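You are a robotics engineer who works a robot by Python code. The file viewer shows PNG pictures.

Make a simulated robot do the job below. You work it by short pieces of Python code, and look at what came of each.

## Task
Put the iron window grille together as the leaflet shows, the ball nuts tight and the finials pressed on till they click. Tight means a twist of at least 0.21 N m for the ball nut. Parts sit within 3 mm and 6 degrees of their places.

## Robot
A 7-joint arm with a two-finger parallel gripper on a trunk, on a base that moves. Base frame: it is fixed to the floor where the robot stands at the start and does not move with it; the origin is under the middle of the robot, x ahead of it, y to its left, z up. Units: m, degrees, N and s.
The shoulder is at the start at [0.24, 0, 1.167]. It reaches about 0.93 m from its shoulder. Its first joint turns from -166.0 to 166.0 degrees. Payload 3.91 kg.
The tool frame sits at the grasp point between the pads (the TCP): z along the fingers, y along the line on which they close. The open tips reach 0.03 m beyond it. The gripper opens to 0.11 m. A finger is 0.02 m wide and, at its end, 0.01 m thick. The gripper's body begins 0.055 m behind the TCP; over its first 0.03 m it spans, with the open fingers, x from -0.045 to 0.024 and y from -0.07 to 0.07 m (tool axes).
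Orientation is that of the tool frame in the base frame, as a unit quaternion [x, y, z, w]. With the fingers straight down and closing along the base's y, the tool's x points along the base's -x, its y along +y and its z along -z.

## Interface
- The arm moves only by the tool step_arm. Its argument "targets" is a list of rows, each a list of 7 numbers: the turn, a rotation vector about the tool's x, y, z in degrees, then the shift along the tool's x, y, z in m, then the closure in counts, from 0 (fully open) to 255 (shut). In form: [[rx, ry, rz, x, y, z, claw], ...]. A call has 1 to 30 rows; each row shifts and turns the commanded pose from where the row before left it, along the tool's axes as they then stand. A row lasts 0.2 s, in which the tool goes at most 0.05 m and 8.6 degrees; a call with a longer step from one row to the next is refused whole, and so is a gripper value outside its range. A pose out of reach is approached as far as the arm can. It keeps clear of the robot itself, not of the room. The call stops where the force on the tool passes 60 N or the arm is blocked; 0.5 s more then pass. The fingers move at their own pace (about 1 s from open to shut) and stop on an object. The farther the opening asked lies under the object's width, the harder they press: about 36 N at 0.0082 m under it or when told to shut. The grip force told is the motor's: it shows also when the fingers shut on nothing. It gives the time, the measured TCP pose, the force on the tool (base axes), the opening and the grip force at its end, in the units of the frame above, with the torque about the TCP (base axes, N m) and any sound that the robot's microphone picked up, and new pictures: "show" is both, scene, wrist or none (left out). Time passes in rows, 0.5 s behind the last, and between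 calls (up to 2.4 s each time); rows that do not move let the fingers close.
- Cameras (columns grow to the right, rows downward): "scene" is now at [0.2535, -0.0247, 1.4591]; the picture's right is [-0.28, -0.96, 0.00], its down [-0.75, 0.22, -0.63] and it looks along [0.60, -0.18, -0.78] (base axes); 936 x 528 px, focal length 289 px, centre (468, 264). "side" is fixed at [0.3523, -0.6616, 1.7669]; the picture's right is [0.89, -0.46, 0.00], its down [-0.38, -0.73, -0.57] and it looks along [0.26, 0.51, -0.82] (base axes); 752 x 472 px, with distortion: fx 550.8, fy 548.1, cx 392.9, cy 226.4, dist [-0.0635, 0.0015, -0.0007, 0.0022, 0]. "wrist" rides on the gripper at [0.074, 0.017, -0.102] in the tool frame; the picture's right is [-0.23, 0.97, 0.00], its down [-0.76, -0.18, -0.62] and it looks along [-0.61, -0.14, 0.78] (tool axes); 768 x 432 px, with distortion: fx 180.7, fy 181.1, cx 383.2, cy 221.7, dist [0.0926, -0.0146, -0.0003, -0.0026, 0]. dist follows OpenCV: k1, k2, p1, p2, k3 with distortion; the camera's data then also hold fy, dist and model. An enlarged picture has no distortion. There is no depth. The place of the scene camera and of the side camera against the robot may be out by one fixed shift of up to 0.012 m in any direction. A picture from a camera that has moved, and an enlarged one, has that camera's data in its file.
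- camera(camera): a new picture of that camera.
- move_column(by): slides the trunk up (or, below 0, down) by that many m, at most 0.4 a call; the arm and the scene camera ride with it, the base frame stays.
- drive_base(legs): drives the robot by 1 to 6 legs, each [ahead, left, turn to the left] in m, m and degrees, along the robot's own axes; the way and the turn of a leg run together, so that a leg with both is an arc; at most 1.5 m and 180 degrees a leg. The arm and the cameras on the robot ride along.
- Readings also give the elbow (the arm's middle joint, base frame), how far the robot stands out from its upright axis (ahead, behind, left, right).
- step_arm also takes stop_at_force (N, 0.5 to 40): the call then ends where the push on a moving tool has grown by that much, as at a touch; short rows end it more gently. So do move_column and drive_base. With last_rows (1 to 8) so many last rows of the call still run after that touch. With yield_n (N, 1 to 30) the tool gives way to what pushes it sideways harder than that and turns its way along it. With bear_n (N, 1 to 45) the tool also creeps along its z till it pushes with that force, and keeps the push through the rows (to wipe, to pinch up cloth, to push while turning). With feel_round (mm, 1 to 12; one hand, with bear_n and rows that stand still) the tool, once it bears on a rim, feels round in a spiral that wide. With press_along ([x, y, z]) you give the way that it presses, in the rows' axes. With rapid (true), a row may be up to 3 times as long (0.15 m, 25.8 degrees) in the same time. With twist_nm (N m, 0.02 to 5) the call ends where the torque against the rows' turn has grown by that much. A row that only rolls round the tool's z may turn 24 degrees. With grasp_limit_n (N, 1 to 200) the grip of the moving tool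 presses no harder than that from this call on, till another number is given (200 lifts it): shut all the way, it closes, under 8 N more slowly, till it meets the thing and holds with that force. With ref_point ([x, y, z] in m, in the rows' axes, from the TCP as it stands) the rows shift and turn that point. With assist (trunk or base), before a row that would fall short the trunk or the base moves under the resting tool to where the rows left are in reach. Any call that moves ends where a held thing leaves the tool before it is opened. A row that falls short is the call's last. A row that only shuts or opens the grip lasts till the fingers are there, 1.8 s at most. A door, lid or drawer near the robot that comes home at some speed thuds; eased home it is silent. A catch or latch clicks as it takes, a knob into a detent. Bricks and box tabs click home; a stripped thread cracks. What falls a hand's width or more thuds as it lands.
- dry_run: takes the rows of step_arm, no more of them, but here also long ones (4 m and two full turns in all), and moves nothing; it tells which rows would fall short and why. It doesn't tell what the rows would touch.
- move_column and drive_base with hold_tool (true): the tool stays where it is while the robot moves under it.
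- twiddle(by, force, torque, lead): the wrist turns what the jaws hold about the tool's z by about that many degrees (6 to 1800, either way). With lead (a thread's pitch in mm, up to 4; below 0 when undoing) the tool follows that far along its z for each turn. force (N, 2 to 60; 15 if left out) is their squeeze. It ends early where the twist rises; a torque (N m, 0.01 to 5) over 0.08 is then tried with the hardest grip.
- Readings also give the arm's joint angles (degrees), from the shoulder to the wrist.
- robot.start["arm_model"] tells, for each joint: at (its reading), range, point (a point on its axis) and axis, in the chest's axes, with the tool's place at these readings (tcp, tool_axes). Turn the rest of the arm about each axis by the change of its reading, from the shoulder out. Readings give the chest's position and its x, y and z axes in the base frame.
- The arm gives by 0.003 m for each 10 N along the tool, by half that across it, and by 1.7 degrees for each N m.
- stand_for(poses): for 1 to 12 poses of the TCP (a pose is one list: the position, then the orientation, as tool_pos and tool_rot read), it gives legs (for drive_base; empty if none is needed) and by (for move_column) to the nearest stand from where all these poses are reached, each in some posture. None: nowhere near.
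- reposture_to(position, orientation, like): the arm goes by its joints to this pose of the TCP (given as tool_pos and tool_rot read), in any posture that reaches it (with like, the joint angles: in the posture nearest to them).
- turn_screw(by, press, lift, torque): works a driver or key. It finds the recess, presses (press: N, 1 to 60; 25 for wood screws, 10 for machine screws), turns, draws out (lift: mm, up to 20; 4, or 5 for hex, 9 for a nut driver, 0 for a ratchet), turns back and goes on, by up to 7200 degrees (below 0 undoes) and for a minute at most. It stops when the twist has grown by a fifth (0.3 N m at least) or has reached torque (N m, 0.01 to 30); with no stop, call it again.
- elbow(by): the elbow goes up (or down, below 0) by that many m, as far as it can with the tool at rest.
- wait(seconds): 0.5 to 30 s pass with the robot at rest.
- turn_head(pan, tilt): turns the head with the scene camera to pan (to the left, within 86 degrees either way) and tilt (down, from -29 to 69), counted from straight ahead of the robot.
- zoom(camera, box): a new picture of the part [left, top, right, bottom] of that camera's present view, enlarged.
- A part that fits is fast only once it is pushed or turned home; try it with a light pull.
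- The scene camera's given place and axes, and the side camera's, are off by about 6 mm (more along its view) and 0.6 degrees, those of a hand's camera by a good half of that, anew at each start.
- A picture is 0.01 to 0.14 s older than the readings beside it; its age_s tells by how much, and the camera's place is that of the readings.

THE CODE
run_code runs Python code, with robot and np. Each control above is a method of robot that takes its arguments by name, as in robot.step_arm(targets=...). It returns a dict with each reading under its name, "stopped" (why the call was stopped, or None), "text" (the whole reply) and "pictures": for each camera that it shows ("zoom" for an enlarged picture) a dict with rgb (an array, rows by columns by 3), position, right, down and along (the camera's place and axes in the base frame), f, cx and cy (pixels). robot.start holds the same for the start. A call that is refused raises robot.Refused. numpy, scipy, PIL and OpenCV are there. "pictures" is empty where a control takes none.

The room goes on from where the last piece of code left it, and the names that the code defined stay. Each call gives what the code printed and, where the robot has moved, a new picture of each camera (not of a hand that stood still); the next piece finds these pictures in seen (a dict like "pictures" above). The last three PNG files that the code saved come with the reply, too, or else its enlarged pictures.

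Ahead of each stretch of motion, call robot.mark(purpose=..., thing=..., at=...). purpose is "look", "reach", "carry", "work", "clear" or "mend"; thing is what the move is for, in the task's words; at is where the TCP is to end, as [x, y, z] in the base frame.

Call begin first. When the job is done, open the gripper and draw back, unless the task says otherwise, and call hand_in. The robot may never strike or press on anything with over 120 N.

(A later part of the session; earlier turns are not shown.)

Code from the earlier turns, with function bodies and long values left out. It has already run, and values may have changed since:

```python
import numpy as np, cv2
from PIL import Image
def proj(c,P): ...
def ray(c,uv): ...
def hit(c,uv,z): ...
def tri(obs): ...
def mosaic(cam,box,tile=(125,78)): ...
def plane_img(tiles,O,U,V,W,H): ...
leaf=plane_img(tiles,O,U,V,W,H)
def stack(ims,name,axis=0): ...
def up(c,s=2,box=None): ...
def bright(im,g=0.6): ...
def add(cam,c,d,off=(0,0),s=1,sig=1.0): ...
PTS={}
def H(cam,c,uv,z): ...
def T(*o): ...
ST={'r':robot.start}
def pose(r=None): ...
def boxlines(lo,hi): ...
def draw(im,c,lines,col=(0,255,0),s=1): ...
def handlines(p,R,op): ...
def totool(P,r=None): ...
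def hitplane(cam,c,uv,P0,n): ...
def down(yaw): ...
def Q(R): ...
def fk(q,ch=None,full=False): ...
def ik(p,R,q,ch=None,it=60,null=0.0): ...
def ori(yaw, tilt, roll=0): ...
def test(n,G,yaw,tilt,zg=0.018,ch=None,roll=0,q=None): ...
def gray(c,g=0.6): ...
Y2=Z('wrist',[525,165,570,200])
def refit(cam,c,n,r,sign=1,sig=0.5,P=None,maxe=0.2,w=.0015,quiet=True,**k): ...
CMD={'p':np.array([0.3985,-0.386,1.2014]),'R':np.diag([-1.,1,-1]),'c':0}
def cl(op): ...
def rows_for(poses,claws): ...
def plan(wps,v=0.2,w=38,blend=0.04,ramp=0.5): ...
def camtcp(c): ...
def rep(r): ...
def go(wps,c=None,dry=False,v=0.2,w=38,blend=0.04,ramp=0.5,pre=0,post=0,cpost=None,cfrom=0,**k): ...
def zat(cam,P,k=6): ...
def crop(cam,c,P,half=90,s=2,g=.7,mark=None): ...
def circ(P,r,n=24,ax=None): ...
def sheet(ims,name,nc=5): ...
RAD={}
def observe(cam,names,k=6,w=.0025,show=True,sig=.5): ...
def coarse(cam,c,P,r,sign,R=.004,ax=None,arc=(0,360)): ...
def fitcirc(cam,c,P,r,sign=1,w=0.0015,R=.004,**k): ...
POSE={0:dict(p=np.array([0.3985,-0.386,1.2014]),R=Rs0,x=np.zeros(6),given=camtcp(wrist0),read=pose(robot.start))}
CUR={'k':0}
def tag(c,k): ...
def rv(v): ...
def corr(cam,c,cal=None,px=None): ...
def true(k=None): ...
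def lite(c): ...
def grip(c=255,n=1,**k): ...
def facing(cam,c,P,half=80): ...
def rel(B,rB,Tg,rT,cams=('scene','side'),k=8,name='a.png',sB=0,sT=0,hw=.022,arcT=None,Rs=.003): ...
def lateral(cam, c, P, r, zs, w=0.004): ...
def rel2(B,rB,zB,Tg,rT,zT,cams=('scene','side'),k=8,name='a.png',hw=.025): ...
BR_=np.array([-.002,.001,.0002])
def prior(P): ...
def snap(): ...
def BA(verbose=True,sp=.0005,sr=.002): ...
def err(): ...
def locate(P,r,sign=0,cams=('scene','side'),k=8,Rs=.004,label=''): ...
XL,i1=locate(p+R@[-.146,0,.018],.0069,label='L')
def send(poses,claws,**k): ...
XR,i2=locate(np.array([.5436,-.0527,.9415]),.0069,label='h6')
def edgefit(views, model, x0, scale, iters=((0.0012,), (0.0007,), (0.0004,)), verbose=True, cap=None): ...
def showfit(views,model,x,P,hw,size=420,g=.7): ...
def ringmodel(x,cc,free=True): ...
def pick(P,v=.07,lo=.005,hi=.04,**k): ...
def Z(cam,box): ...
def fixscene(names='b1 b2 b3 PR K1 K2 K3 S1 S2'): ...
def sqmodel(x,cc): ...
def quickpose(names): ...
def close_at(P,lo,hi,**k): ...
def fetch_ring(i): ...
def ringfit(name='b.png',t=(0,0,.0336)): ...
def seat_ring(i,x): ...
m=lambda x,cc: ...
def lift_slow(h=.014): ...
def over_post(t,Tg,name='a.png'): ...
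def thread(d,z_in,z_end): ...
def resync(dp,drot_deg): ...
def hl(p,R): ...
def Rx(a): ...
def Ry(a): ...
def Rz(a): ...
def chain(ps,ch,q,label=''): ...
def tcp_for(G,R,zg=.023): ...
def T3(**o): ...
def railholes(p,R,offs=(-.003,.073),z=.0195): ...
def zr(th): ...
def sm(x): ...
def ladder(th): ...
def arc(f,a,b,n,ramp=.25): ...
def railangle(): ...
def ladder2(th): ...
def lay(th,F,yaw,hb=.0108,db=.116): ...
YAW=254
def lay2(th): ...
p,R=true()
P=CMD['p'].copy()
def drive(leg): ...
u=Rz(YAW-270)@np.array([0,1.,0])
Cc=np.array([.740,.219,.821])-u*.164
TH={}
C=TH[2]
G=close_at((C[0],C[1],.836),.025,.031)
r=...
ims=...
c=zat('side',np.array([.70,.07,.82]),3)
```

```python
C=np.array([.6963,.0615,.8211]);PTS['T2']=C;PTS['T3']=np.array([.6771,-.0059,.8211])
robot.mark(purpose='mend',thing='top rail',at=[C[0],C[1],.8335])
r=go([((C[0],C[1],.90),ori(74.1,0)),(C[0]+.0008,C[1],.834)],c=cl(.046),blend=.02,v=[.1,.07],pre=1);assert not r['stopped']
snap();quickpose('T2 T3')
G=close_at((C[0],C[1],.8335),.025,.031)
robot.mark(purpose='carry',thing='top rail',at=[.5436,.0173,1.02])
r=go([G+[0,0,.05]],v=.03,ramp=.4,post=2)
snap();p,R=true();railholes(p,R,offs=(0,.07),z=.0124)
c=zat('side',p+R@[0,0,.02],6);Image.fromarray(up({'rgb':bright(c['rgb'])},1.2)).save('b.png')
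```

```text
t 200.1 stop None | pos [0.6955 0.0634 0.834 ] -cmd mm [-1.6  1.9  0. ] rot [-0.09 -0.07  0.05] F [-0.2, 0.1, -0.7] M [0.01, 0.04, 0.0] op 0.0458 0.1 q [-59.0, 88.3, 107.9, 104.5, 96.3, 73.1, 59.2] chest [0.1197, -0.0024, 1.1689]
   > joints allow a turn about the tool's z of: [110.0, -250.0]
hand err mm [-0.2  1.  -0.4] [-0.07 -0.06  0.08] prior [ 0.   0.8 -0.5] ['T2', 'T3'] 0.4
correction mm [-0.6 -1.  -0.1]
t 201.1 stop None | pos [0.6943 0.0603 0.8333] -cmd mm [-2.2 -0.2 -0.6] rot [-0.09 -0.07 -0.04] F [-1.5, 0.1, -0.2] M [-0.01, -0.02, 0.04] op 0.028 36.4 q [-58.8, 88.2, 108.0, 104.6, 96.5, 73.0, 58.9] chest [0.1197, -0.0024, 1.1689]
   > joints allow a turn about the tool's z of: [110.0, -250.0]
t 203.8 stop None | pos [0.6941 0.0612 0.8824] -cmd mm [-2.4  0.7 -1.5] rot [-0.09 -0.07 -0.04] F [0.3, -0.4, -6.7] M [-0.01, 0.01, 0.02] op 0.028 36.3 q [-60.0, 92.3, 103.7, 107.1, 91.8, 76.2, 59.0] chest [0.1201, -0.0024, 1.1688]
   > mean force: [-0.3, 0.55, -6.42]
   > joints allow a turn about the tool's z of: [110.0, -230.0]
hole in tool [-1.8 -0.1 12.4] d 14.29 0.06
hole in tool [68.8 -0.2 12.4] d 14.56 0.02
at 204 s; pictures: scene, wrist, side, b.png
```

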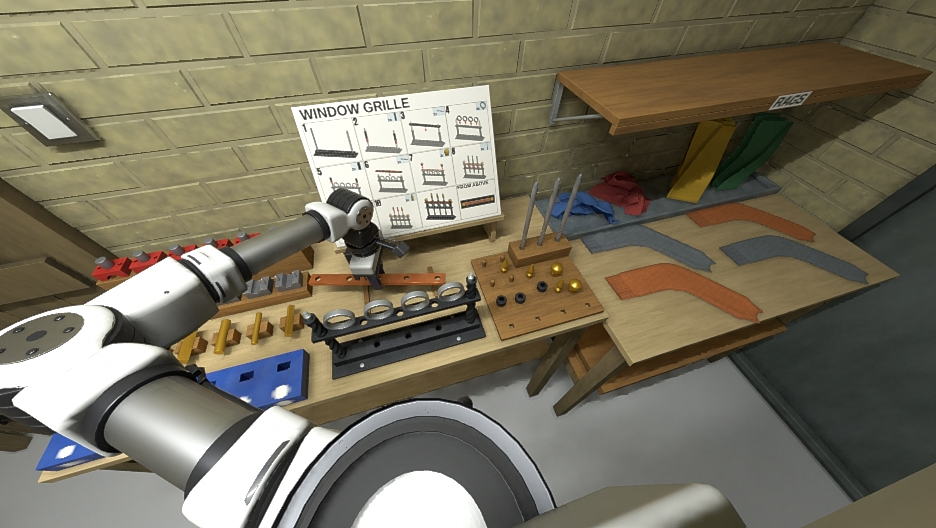

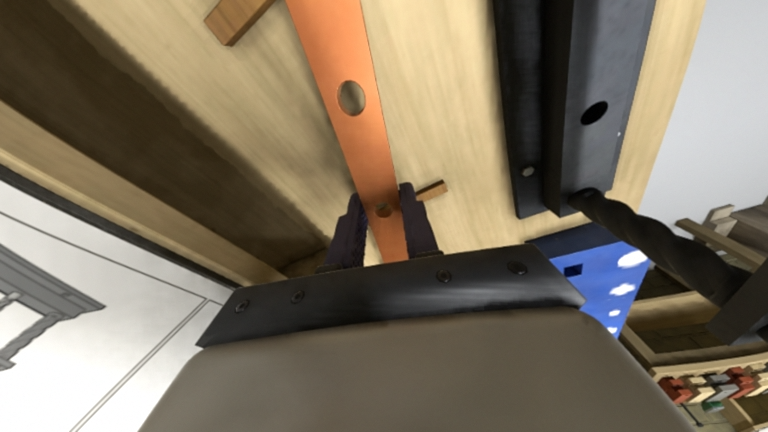

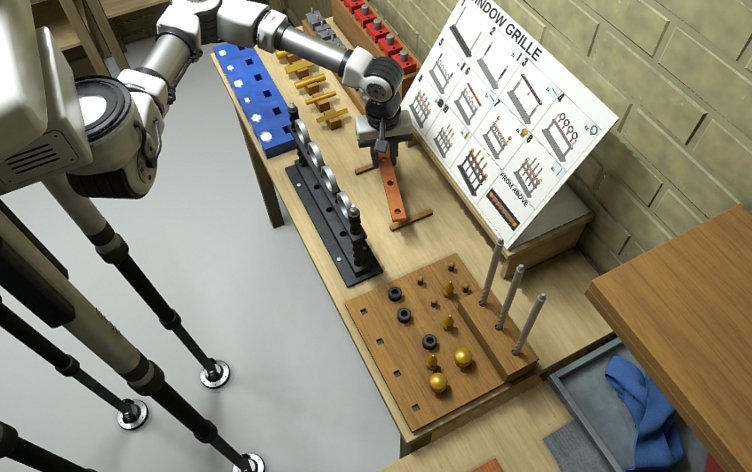

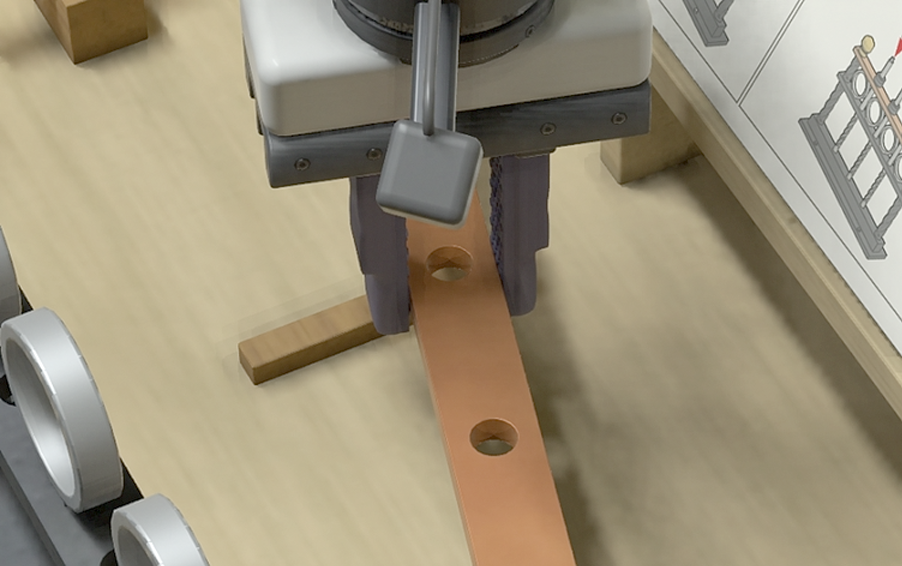

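```python
G=CMD['p'].copy()
r=go([((.68,.05,.97),ori(80,0)),((.63,.022,1.062),ori(90,0)),(.5436,.016,1.06),(.5436,.016,1.044)],blend=[.04,.035,.01],v=[.09,.11,.1,.05],w=20,ramp=.8,post=2);assert not r['stopped']
snap();fixscene('b1 b2 b3 K1 K2 K3');p,R=true();print(err())
XL,i1=locate(p+R@[-.1475,0,.0124],.007,label='L',cams=('scene',));XR,i2=locate(p+R@[.1445,0,.0124],.007,label='R');XM,i3=locate(p+R@[.0685,0,.0124],.007,label='M',cams=('scene','side','wrist'))
sheet(i1+i2+i3,'a.png',3)
```

```text
t 208.3 stop None | pos [0.5416 0.0183 1.0429] -cmd mm [-2.   2.3 -1.1] rot [-0.   -0.16 -0.08] F [0.1, -0.5, -7.7] M [-0.01, 0.03, 0.01] op 0.028 36.0 q [-74.7, 105.8, 80.9, 136.9, 72.7, 84.4, 27.4] chest [0.1205, -0.0022, 1.1681]
   > mean force: [-0.47, 0.34, -6.82]
   > joints allow a turn about the tool's z of: [150.0, -80.0]
scene shift [-0.08 -0.01  0.15] ['b1', 'b2', 'b3', 'K1', 'K2', 'K3'] 0.3
[-0.0007  0.0007 -0.0022]
L scene [0.543  0.1643 1.0295] d 14.1 0.04
L => [0.543  0.1643 1.0295] 0
R scene [ 0.5436 -0.1285  1.0293] d 14.1 0.04
R side [ 0.543  -0.1269  1.0293] d 14.3 0.04
R => [ 0.5425 -0.1281  1.031 ] [0.0001, 0.0001]
M scene [ 0.5435 -0.0522  1.0294] d 14.1 0.04
M side [ 0.5429 -0.0508  1.0294] d 14.2 0.04
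M wrist [ 0.5431 -0.052   1.0294] d 14.6 0.02
M => [ 0.5426 -0.0521  1.0308] [0.0001, 0.0002, 0.0002]
at 208 s; pictures: scene, wrist, side, a.png
```

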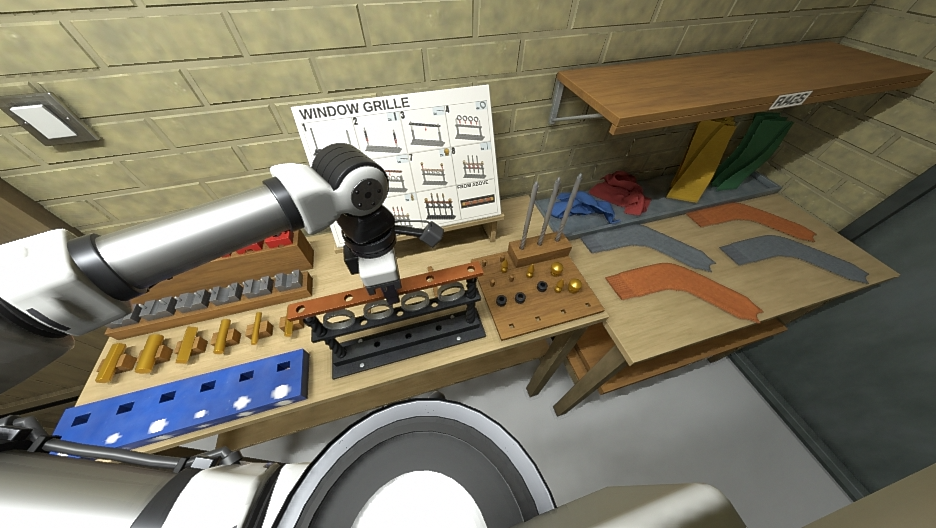

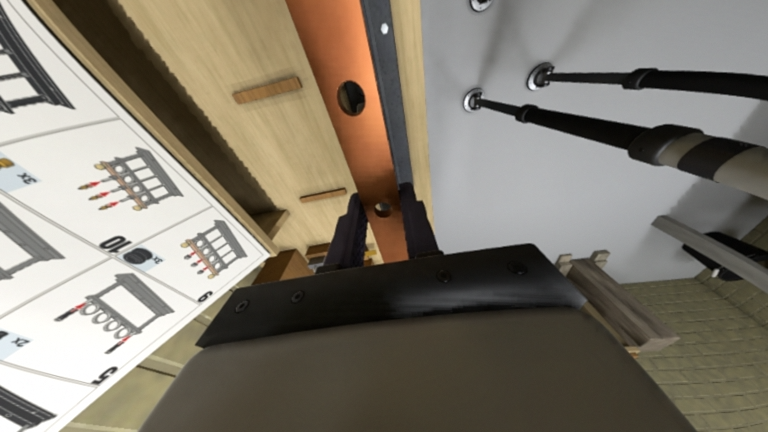

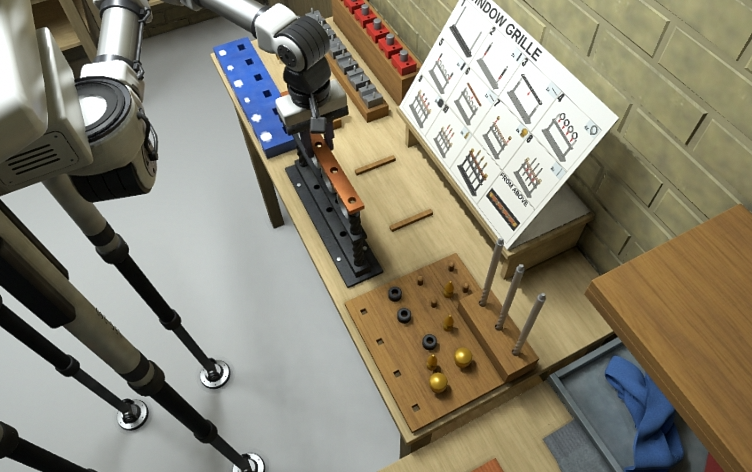

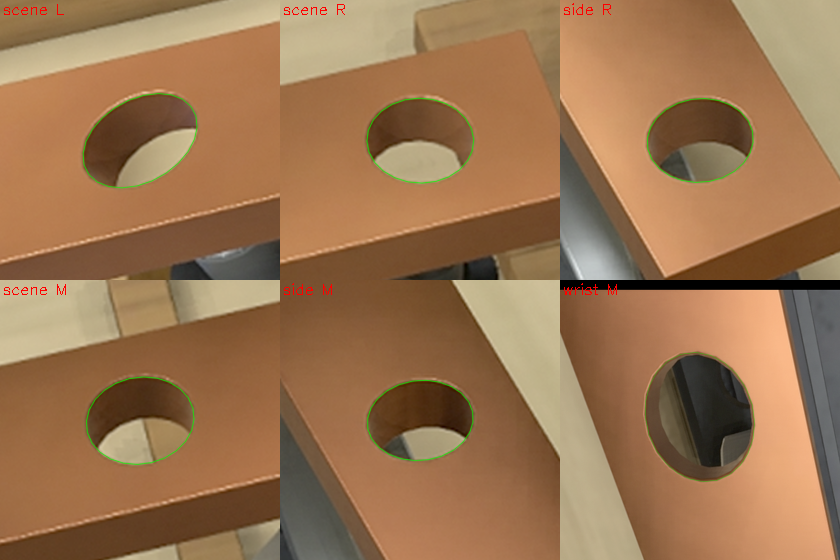

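```python
X=CMD['p'][:2]+np.array([.001,-.0005])
r=go([(*X,1.041),(*X,1.016)],v=[.008,.02],ramp=.2,blend=.001,stop_at_force=6)
snap();fixscene('b1 b2 b3 K1 K2 K3');p,R=true()
XM,i3=locate(p+R@[.0685,0,.0118],.007,label='M',cams=('scene','side'))
XL,i1=locate(np.array([.5436,.0873,XM[2]]),.007,label='L',cams=('scene',))
c1=zat('scene',np.array([.5436,.163,1.0]),10);c2=zat('side',np.array([.5436,-.128,1.0]),10)
stack([cv2.resize(bright(c1['rgb']),(752,424)),bright(c2['rgb'])],'a.png')
```

```text
t 210.9 stop stopped in row 10: the force on the tool changed by as much as was asked; the commanded pose now lies on the row's line, as far along as the tool got | pos [0.5424 0.0158 1.0192] -cmd mm [-2.2  0.3  0.2] rot [-0.   -0.16 -0.08] F [0.0, 0.0, -5.2] M [0.04, 0.02, -0.01] op 0.028 36.1 q [-73.8, 104.6, 84.8, 137.5, 76.5, 82.6, 26.6] chest [0.1203, -0.0023, 1.168]
   > joints allow a turn about the tool's z of: [150.0, -110.0]
   > stopped in row 10: the force on the tool changed by as much as was asked; the commanded pose now lies on the row's line, as far along as the tool got
scene shift [-0.08 -0.01  0.14] ['b1', 'b2', 'b3', 'K1', 'K2', 'K3'] 0.2
M scene [ 0.5439 -0.0527  1.0071] d 14.1 0.06
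M side [ 0.5438 -0.0525  1.0071] d 14.2 0.04
M => [ 0.5438 -0.0527  1.0073] [0.0, 0.0]
L scene [0.5435 0.0872 1.0073] d 14.1 0.03
L => [0.5435 0.0872 1.0073] 0
at 211 s; pictures: scene, wrist, side, a.png
```

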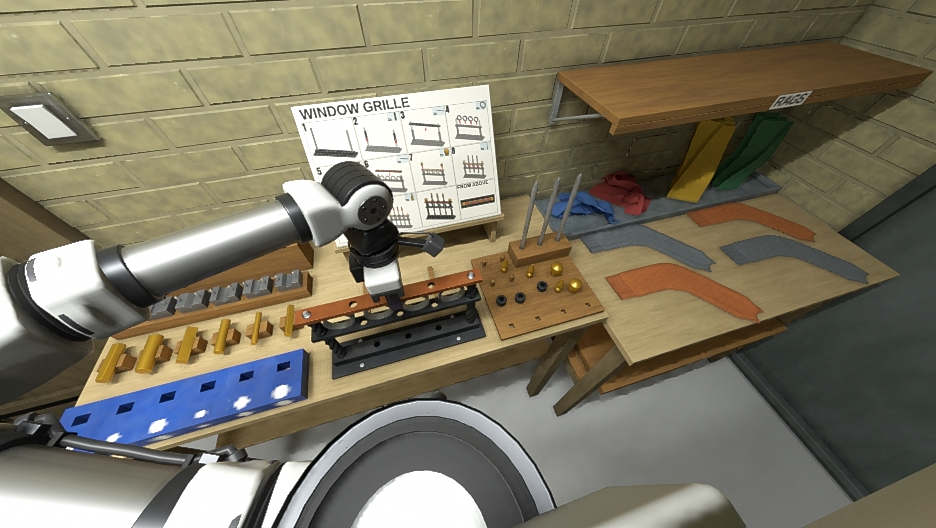

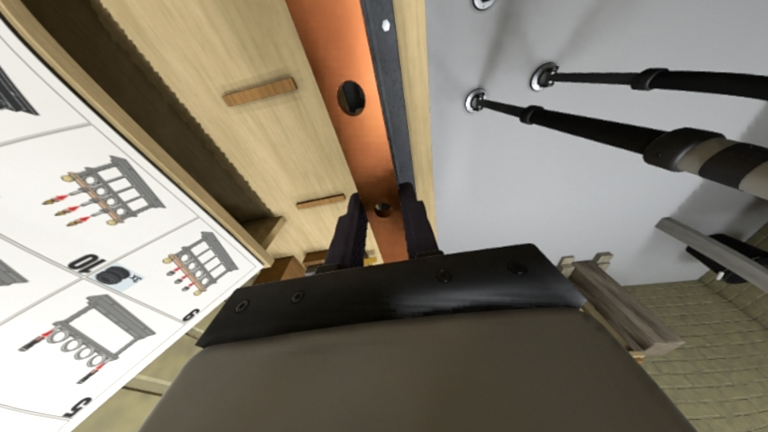

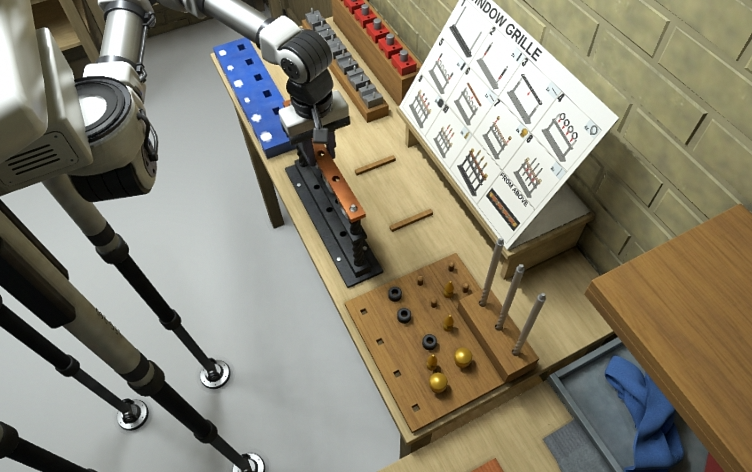

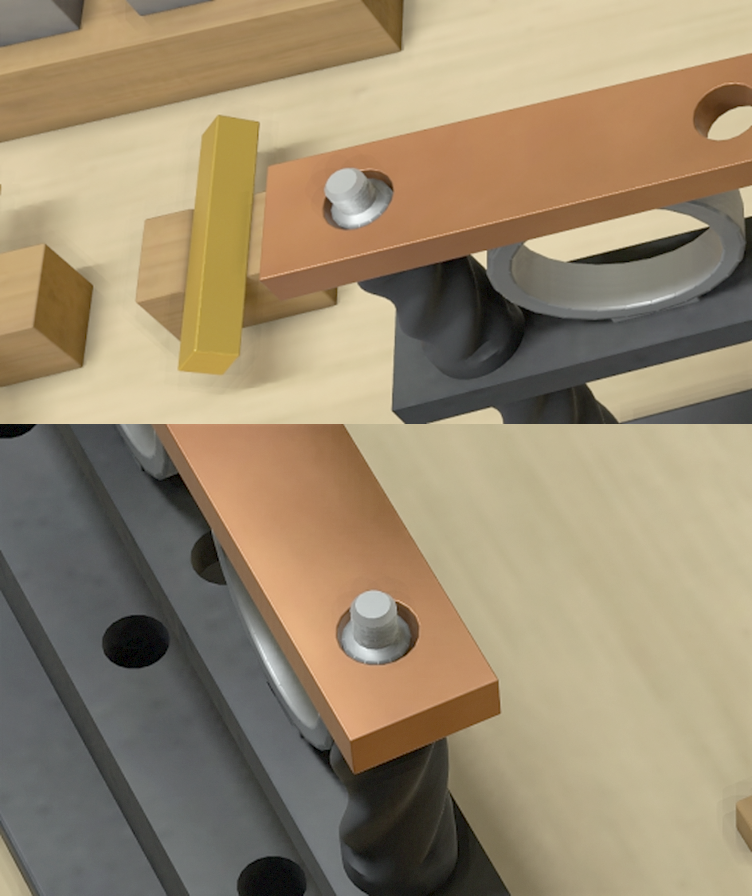

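```python
print(PTS['N1'],PTS['N2'],PTS['F1'],PTS['F2'],PTS['F3'],PTS['K1'],PTS['K2'],PTS['K3'])
ims=[]
for n in ('N1','N2'):
    for cam in ('scene','side'):
        P=PTS[n];c=zat(cam,P,10);L=circ(np.r_[P[:2],.8137],.011)+circ(P,.016)
        half=int(c['f']*.028/((P-c['position'])@c['along']));ims.append(cv2.resize(crop(cam,c,P-[0,0,.004],half,3,mark=L),(400,400),interpolation=cv2.INTER_AREA))
sheet(ims,'a.png',4)
Image.fromarray(cv2.resize(leaf[680:790,1630:1800],None,fx=6,fy=6,interpolation=cv2.INTER_CUBIC)).save('b.png')
cY=dict(Y2);Image.fromarray(draw(up({'rgb':Y2['rgb']},4,[300,200,480,330]),dict(corr('wrist',Y2),cx=Y2['cx']-300,cy=Y2['cy']-200),sum([circ(PTS['PR']-[0,0,z],.004) for z in (.001,.006)],[]),s=4)).save('c.png')
```

```text
[ 0.6216 -0.394   0.8374] [ 0.5597 -0.4138  0.8387] [ 0.6694 -0.2646  0.8633] [ 0.6337 -0.3243  0.8636] [ 0.5696 -0.3762  0.8633] [ 0.5763 -0.221   0.8314] [ 0.5706 -0.2694  0.8315] [ 0.5866 -0.3378  0.8315]
at 211 s; pictures: a.png, b.png, c.png
```

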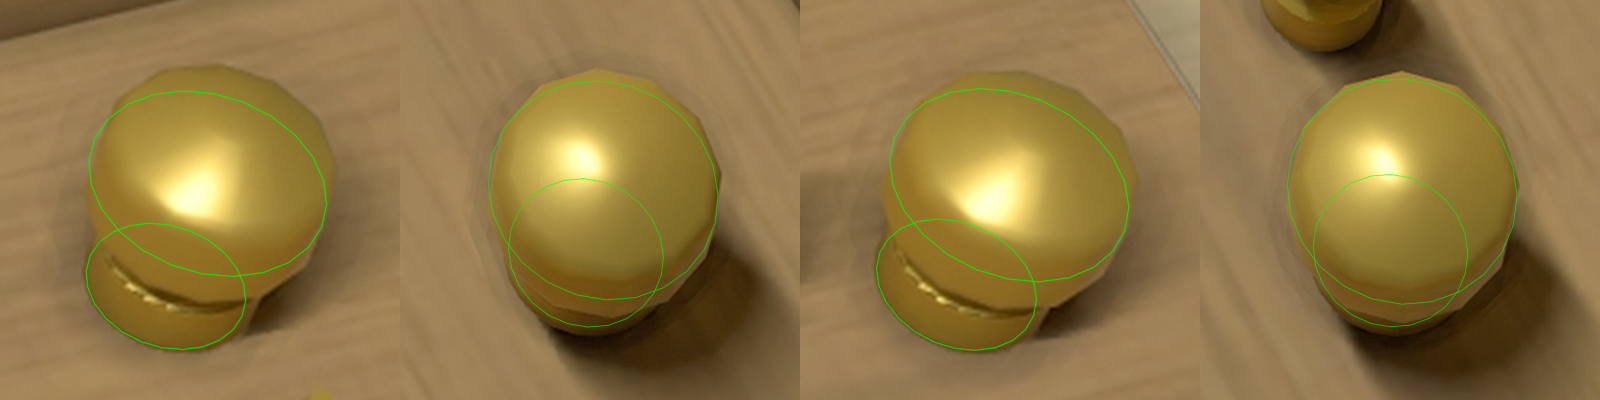

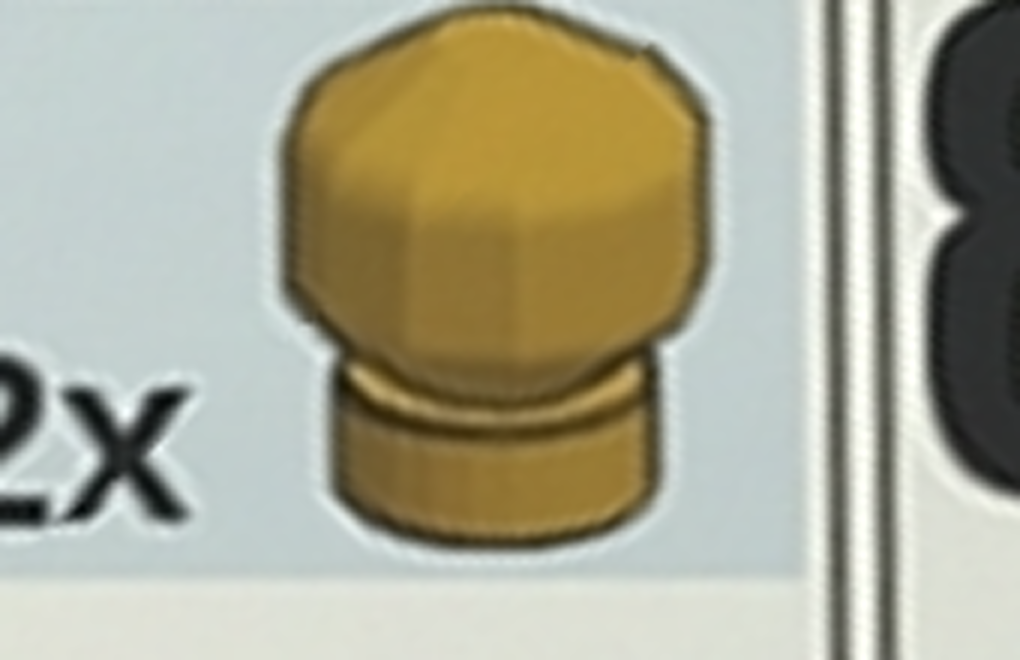

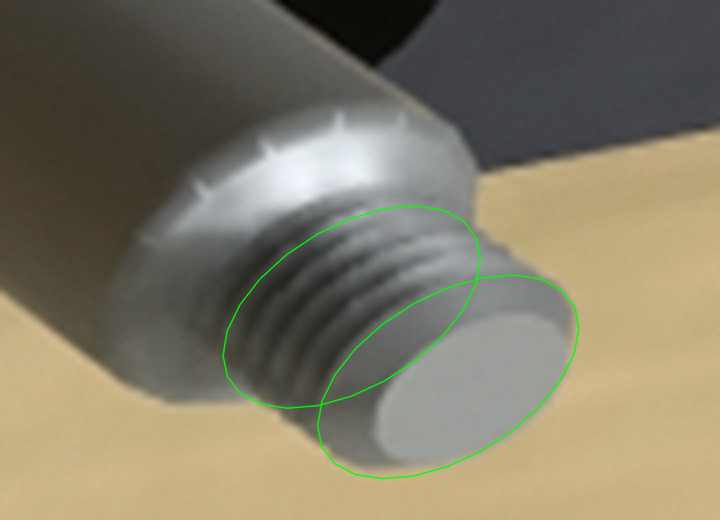

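```python
def foot(P,r,cams=('scene','side'),half=75,z=.8135,label='',k=10):
    out=[];ims=[]
    for cam in cams:
        P0=np.r_[P[:2],z];c=zat(cam,P0,k if cam!='wrist' else 6)
        Pf,rf,e,uv=fitcirc(cam,c,P0,r,0,arc=facing(cam,c,P0,half),R=.002);out.append(Pf);print(label,cam,Pf,'d %.1f'%(rf*2000),round(e,2))
        hh=int(c['f']*.02/((P0-c['position'])@c['along']));ims.append(cv2.resize(crop(cam,c,P0+[0,0,.005],hh,3,mark=circ(Pf,rf)),(300,300),interpolation=cv2.INTER_AREA))
    return np.mean(out,0),ims
ims=[]
for n in ('N1','N2'):
    P,im=foot(PTS[n],.012,label=n,half=60);ims+=im
    rel2(PTS[n],.0157,np.linspace(.831,.840,5),PTS[n],.0157,np.linspace(.831,.840,5),name='b.png')
sheet(ims,'a.png',4)
```

```text
N1 scene [ 0.6218 -0.3948  0.8135] d 23.9 0.05
N1 side [ 0.6216 -0.3944  0.8135] d 23.6 0.03
scene n [0.69 0.72] part-target 0.00 mm target dev -0.55 d 31.3 31.3
side n [-0.7   0.72] part-target 0.00 mm target dev -0.60 d 31.3 31.3
offset mm [0. 0.]
N2 scene [ 0.56   -0.4147  0.8135] d 23.9 0.06
N2 side [ 0.5597 -0.4142  0.8135] d 23.8 0.03
scene n [0.77 0.64] part-target 0.00 mm target dev -0.50 d 31.6 31.6
side n [-0.76  0.65] part-target 0.00 mm target dev -0.05 d 30.8 30.8
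offset mm [0. 0.]
at 211 s; pictures: b.png, a.png
```

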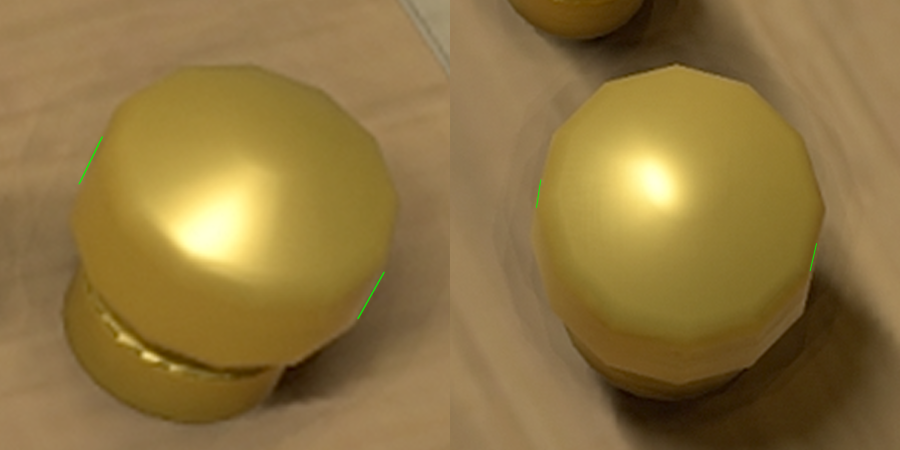

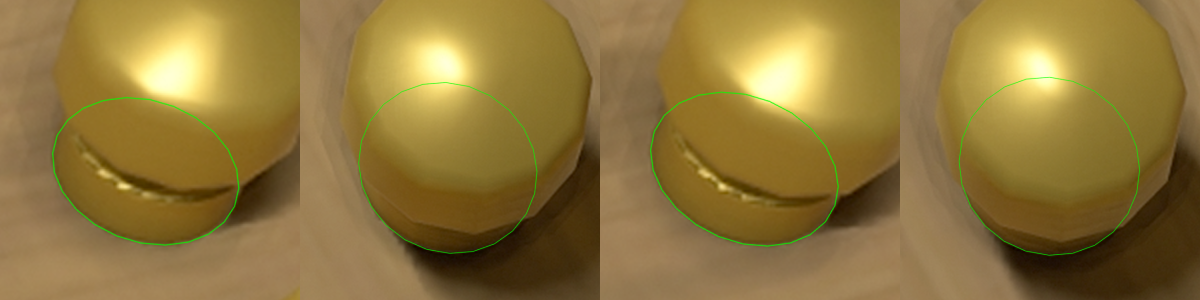

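```python
def nutmodel(x,cc,Rm=np.eye(3),foot_=True):
    C=x[:3];ph,Rv_,zb,zt=x[3:7];d=Rm.T@(cc['position']-C);a0=np.arctan2(d[1],d[0]);P=[];Tn=[]
    k0=np.round((a0-NUT['ph0'])/(np.pi/6)-.5)
    for ks,z in (((-2,-1,0,1,2),zb),((4,5,6,7,8),zt)):
        for k in ks:
            a,b=ph+(k0+k)*np.pi/6,ph+(k0+k+1)*np.pi/6
            A,B=np.array([Rv_*np.cos(a),Rv_*np.sin(a),z]),np.array([Rv_*np.cos(b),Rv_*np.sin(b),z])
            for t in np.linspace(.1,.9,6): P.append(A+(B-A)*t);Tn.append((B-A)/np.linalg.norm(B-A))
    if foot_:
        for a in NUT.get('a0',np.round(a0,1))+np.linspace(-.6,.6,14): P.append(np.array([.012*np.cos(a),.012*np.sin(a),0]));Tn.append(np.array([-np.sin(a),np.cos(a),0]))
    return C+np.array(P)@Rm.T,np.array(Tn)@Rm.T
NUT={};ims=[];NX={}
for n,C in (('N1',(.6217,-.3947,.8135)),('N2',(.5598,-.4144,.8135))):
    V=[(cam,zat(cam,np.array(C)+[0,0,.02],10)) for cam in('scene','side')];best=None
    for ph in np.radians([0,10,20]):
        NUT['ph0']=ph;x=edgefit(V,nutmodel,np.r_[C,ph,.016,.0164,.0276],[.0003,.0003,1e-5,.1,.0003,.001,.001],iters=((.001,),(.0006,),(.0004,)));print(np.degrees(x[3])%30)
    NX[n]=x;ims+=showfit(V,nutmodel,x,x[:3]+[0,0,.02],.026,380)
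sheet(ims,'a.png',4)
```

```text
fit [ 0.6216 -0.3945  0.8141  0.0813  0.0156  0.0164  0.0298] med 0.05 mm 155
4.658137205668299
fit [ 0.6215 -0.3945  0.8141  0.0788  0.0156  0.0164  0.0298] med 0.05 mm 155
4.5138897296230525
fit [ 0.6216 -0.3945  0.8141  0.5367  0.0157  0.0162  0.0299] med 0.09 mm 154
0.7516386207657249
fit [ 0.5597 -0.4143  0.8142  0.0362  0.0157  0.0164  0.0296] med 0.07 mm 154
2.0731794195655002
fit [ 0.5597 -0.4143  0.8141  0.0379  0.0157  0.0163  0.0297] med 0.06 mm 154
2.1698304957943177
fit [ 0.5597 -0.4143  0.8142  0.5503  0.0157  0.0163  0.0297] med 0.07 mm 155
1.530632397047004
at 211 s; pictures: a.png
```

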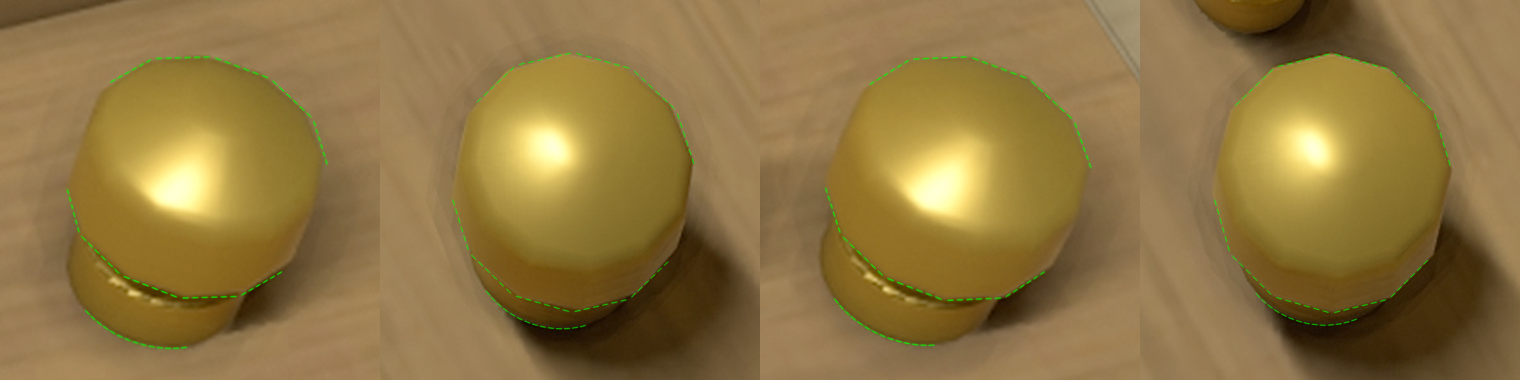

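```python
X=CMD['p'][:2].copy()
robot.mark(purpose='clear',thing='top rail',at=[*X,1.07]);grip(cl(.044))
C=NX['N2'][:3]
robot.mark(purpose='reach',thing='first ball nut',at=[C[0],C[1],.854])
r=go([(*X,1.075),((.555,-.20,1.07),ori(100,0)),((C[0],C[1],.95),ori(107,0)),(C[0],C[1],.868)],blend=[.025,.07,.04],v=[.14,.22,.2,.1]);assert not r['stopped']
snap();quickpose('K3');p,R=true()
def nut_wrist(x0,name='a.png',free_z=False):
    c=zat('wrist',x0[:3]+[0,0,.02],4.5);NUT['ph0']=x0[3]
    m=lambda x,cc: nutmodel(np.r_[x[:2],x0[2],x[2],.0157,.0163,.0297],cc)
    x=edgefit([('wrist',c)],m,np.r_[x0[:2],x0[3]],[.001,.001,.05],iters=((.002,),(.001,),(.0005,)))
    sheet(showfit([('wrist',c)],m,x,x0[:3]+[0,0,.02],.032,600),name,1);return np.r_[x[:2],x0[2],x[2]]
xn=nut_wrist(np.r_[C,.036]);print('nut in tool',(R.T@(xn[:3]-p)*1000).round(1))
```

```text
t 211.7 stop None | pos [0.5427 0.0173 1.0212] -cmd mm [-1.9  1.8  2.2] rot [-0.   -0.16  0.  ] F [-0.6, -0.3, -0.9] M [0.01, 0.02, 0.02] op 0.0439 0.1 q [-73.8, 104.6, 84.7, 137.4, 76.3, 82.7, 26.6] chest [0.1201, -0.0022, 1.1682]
   > mean force: [0.03, -0.03, -1.86]
   > joints allow a turn about the tool's z of: [150.0, -110.0]
t 216.7 stop None | pos [ 0.5555 -0.4121  0.868 ] -cmd mm [-4.2  2.2  0. ] rot [ 0.02 -0.16 -0.17] F [-0.8, 0.5, -0.2] M [-0.02, -0.01, -0.03] op 0.0439 0.1 q [5.2, 94.2, 107.8, 95.2, 87.4, 71.8, -26.0] chest [0.1194, -0.0012, 1.1692]
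   > joints allow a turn about the tool's z of: [190.0, -160.0]
hand err mm [-2.5  1.1  0.6] [ 0.02 -0.12 -0.22] prior [-2.6  0.6 -0.1] ['K3'] 0.3
fit [ 0.5599 -0.4145  0.0318] med 0.06 mm 77
nut in tool [ 2.  -2.1 54.5]
at 217 s; pictures: scene, wrist, side, a.png
```

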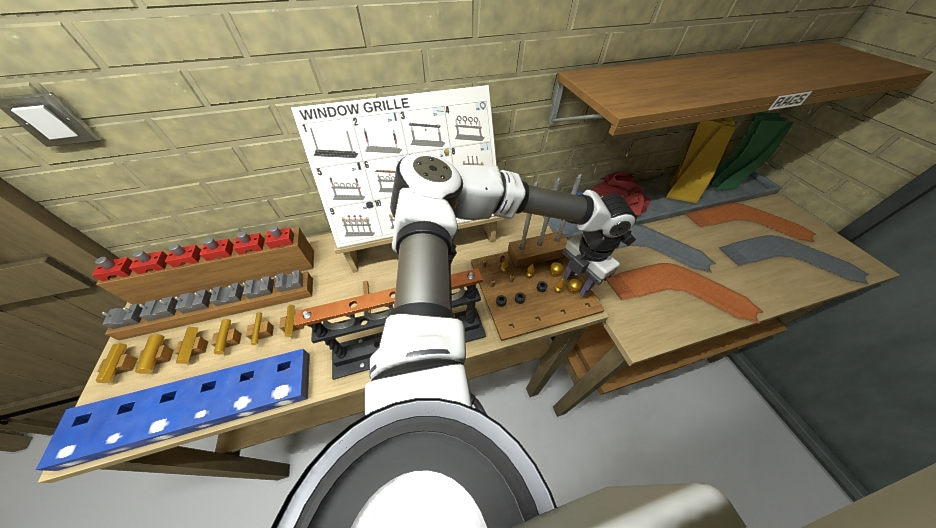

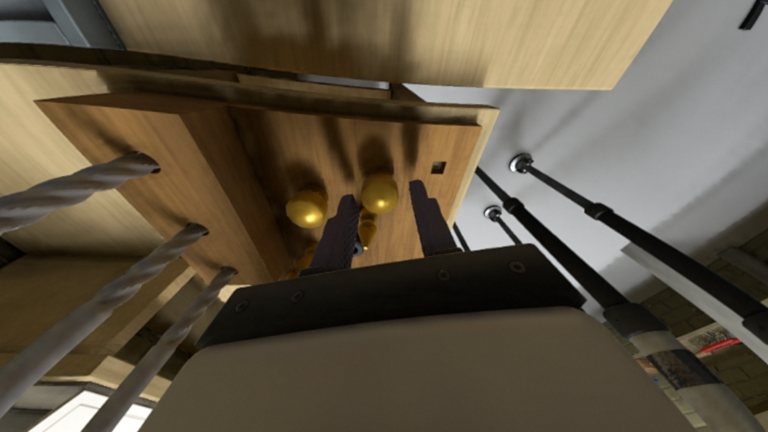

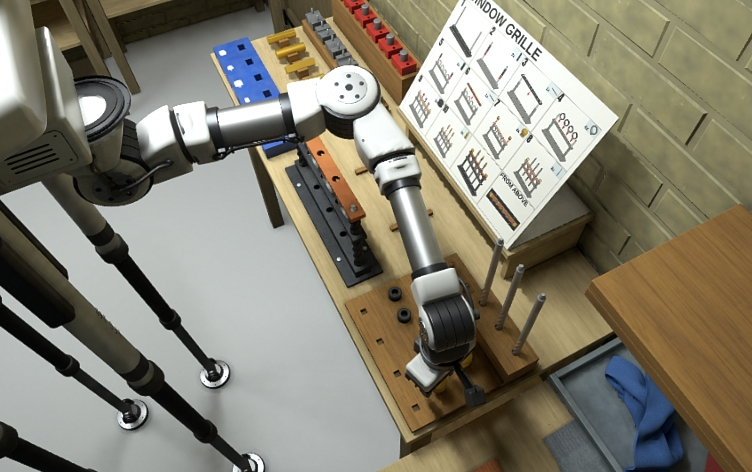

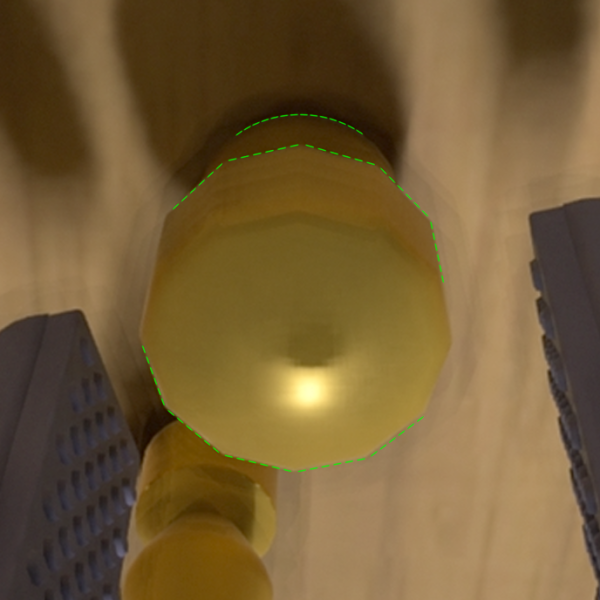

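```python
from PIL import Image
for cam in ['scene','side','wrist']:
    r=robot.camera(camera=cam);Image.fromarray(r['pictures'][cam]['rgb']).save(cam+'_now.png')
print(PTS);print(RAD);print(NX,NUT,BR_)
```

```text
{'L1': array([ 0.7036, -0.2178,  0.9136]), 'L2': array([ 0.7037, -0.2718,  0.9135]), 'S1': array([ 0.6336, -0.2178,  0.8694]), 'S2': array([ 0.6344, -0.2719,  0.8695]), 'K1': array([ 0.5763, -0.221 ,  0.8314]), 'F1': array([ 0.6694, -0.2646,  0.8633]), 'R1': array([ 0.7039, -0.3254,  1.0661]), 'h7': array([ 0.6646, -0.0875,  0.8191]), 'K2': array([ 0.5706, -0.2694,  0.8315]), 'K3': array([ 0.5866, -0.3378,  0.8315]), 'F2': array([ 0.6337, -0.3243,  0.8636]), 'F3': array([ 0.5696, -0.3762,  0.8633]), 'N1': array([ 0.6216, -0.394 ,  0.8374]), 'N2': array([ 0.5597, -0.4138,  0.8387]), 'R3': array([ 0.7035, -0.4335,  1.0662]), 'H1': array([ 0.7036, -0.3258,  0.8515]), 'H2': array([ 0.704 , -0.3796,  0.8513]), 'H3': array([ 0.7037, -0.4338,  0.8515]), 'R2': array([ 0.7039, -0.3793,  1.0661]), 'PR': array([ 0.5435, -0.1287,  1.0153]), 'h6': array([ 0.6637, -0.0528,  0.8214]), 'h3': array([0.6629, 0.0521, 0.8222]), 'h2': array([0.6637, 0.0872, 0.8212]), 'h1': array([0.6632, 0.1231, 0.8216]), 'bNL': array([0.5144, 0.1271, 0.8112]), 'bFL': array([0.5734, 0.1276, 0.8108]), 'h0': array([0.6637, 0.1632, 0.8211]), 'h4': array([0.6637, 0.0172, 0.8212]), 'h8': array([ 0.6637, -0.1289,  0.8214]), 'b1': array([0.5437, 0.0873, 0.8312]), 'b2': array([0.5436, 0.0172, 0.8312]), 'b3': array([ 0.5436, -0.0528,  0.8313]), 'PL': array([0.5434, 0.1631, 1.0153]), 'm2': array([0.5436, 0.0873, 0.9413]), 'm4': array([0.5436, 0.0173, 0.9413]), 'm6': array([ 0.5436, -0.0527,  0.9413]), 'T0': array([0.9353, 0.2114, 0.8105]), 'T2': array([0.6963, 0.0615, 0.8211]), 'T3': array([ 0.6771, -0.0059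,  0.8211])}
{'L1': (0.0066, 1), 'L2': (0.0066, 1), 'S1': (0.0066, 1), 'S2': (0.0066, 1), 'K1': (0.0066, 1), 'K2': (0.0066, 1), 'K3': (0.0066, 1), 'h0': (0.0069, 0), 'h2': (0.0069, 0), 'h4': (0.0069, 0), 'h6': (0.0069, 0), 'h8': (0.0069, 0), 'b1': (0.0069, 1), 'b2': (0.0069, 1), 'b3': (0.0069, 1), 'PL': (0.003, 0), 'PR': (0.003, 0), 'm2': (0.0069, 0), 'm4': (0.0069, 0), 'm6': (0.0069, 0), 'T0': (0.0069, 0), 'T2': (0.007, 0), 'T3': (0.007, 0)}
{'N1': array([ 0.6216, -0.3945,  0.8141,  0.5367,  0.0157,  0.0162,  0.0299]), 'N2': array([ 0.5597, -0.4143,  0.8142,  0.5503,  0.0157,  0.0163,  0.0297])} {'ph0': np.float64(0.036)} [-0.002   0.001   0.0002]
at 217 s; pictures: scene_now.png, side_now.png, wrist_now.png
```

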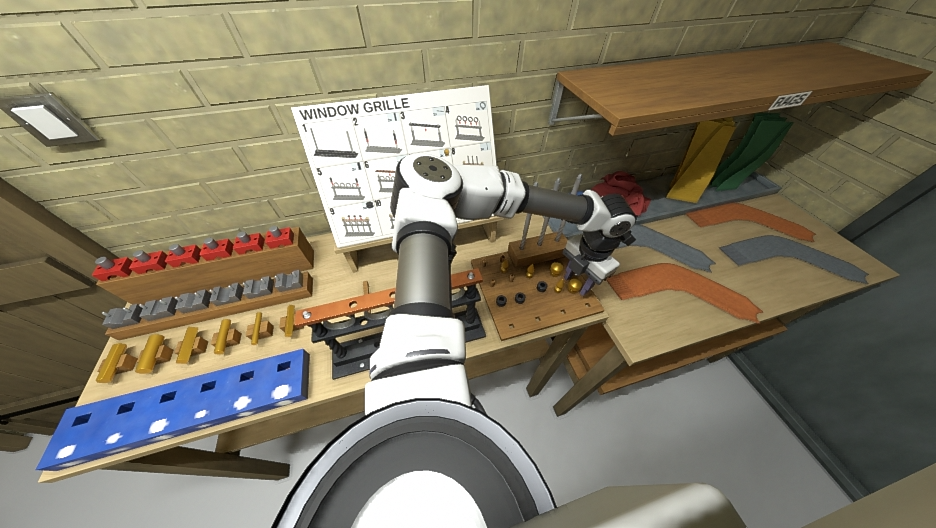

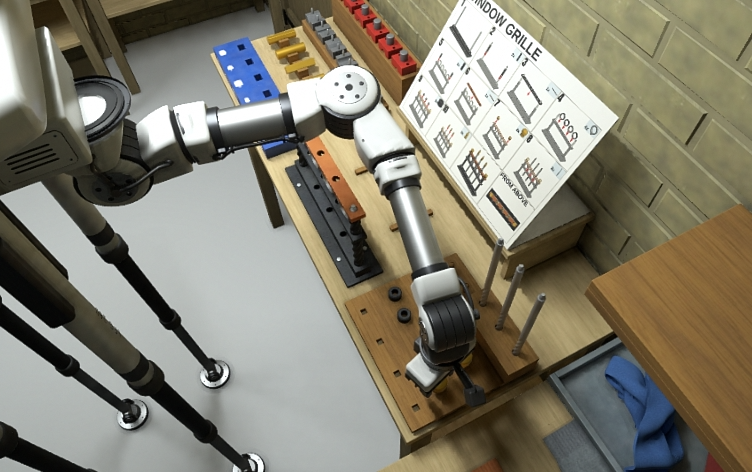

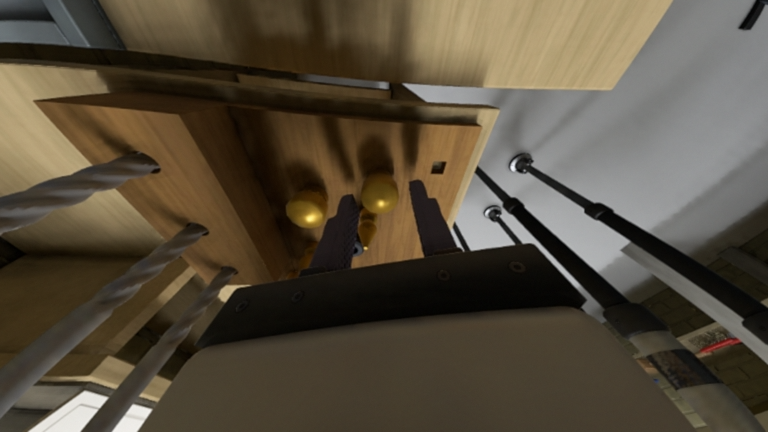

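```python
c=Z('side',[400,20,620,250]);Image.fromarray(c['rgb']).save('leaf.png')
```

```text
at 217 s; pictures: leaf.png
```

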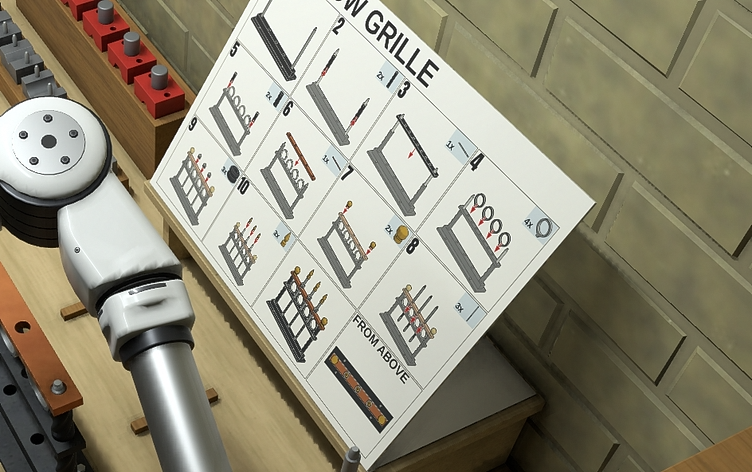

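```python
P=np.array([.5598,-.4144,.854])
robot.mark(purpose='reach',thing='first ball nut',at=P.tolist())
e=err();print(e)
r=go([P-e*[.85,1,1]],v=.04,ramp=.2,stop_at_force=8)
snap();quickpose('K1 K2 K3 b1 b2 b3 PL PR');print('true',true()[0],err())
x=nut_wrist(np.r_[NX['N2'][:4]]);print(x)
p,R=true();print('nut in tool',(R.T@(x[:3]-p)*1000).round(1))
```

```text
[-0.0025  0.0011  0.0006]
t 217.9 stop None | pos [ 0.5579 -0.4144  0.8552] -cmd mm [-4.   1.1  1.8] rot [ 0.    0.   -0.17] F [-0.1, -0.9, -0.3] M [0.04, 0.0, 0.03] op 0.0439 0.1 q [5.8, 92.9, 108.9, 93.8, 88.3, 70.9, -25.5] chest [0.1194, -0.0012, 1.1692]
   > joints allow a turn about the tool's z of: [190.0, -150.0]
hand err mm [-2.5  0.5  0.8] [ 0.03 -0.04 -0.23] prior [-2.3  0.4  0.7] ['K3'] 0.1
true [ 0.5594 -0.415   0.8541] [-0.0025  0.0005  0.0008]
fit [ 0.5597 -0.4146  0.5636] med 0.06 mm 77
[ 0.5597 -0.4146  0.8142  0.5636]
nut in tool [-0.3 -0.4 39.9]
at 218 s; pictures: scene, wrist, side, a.png
```

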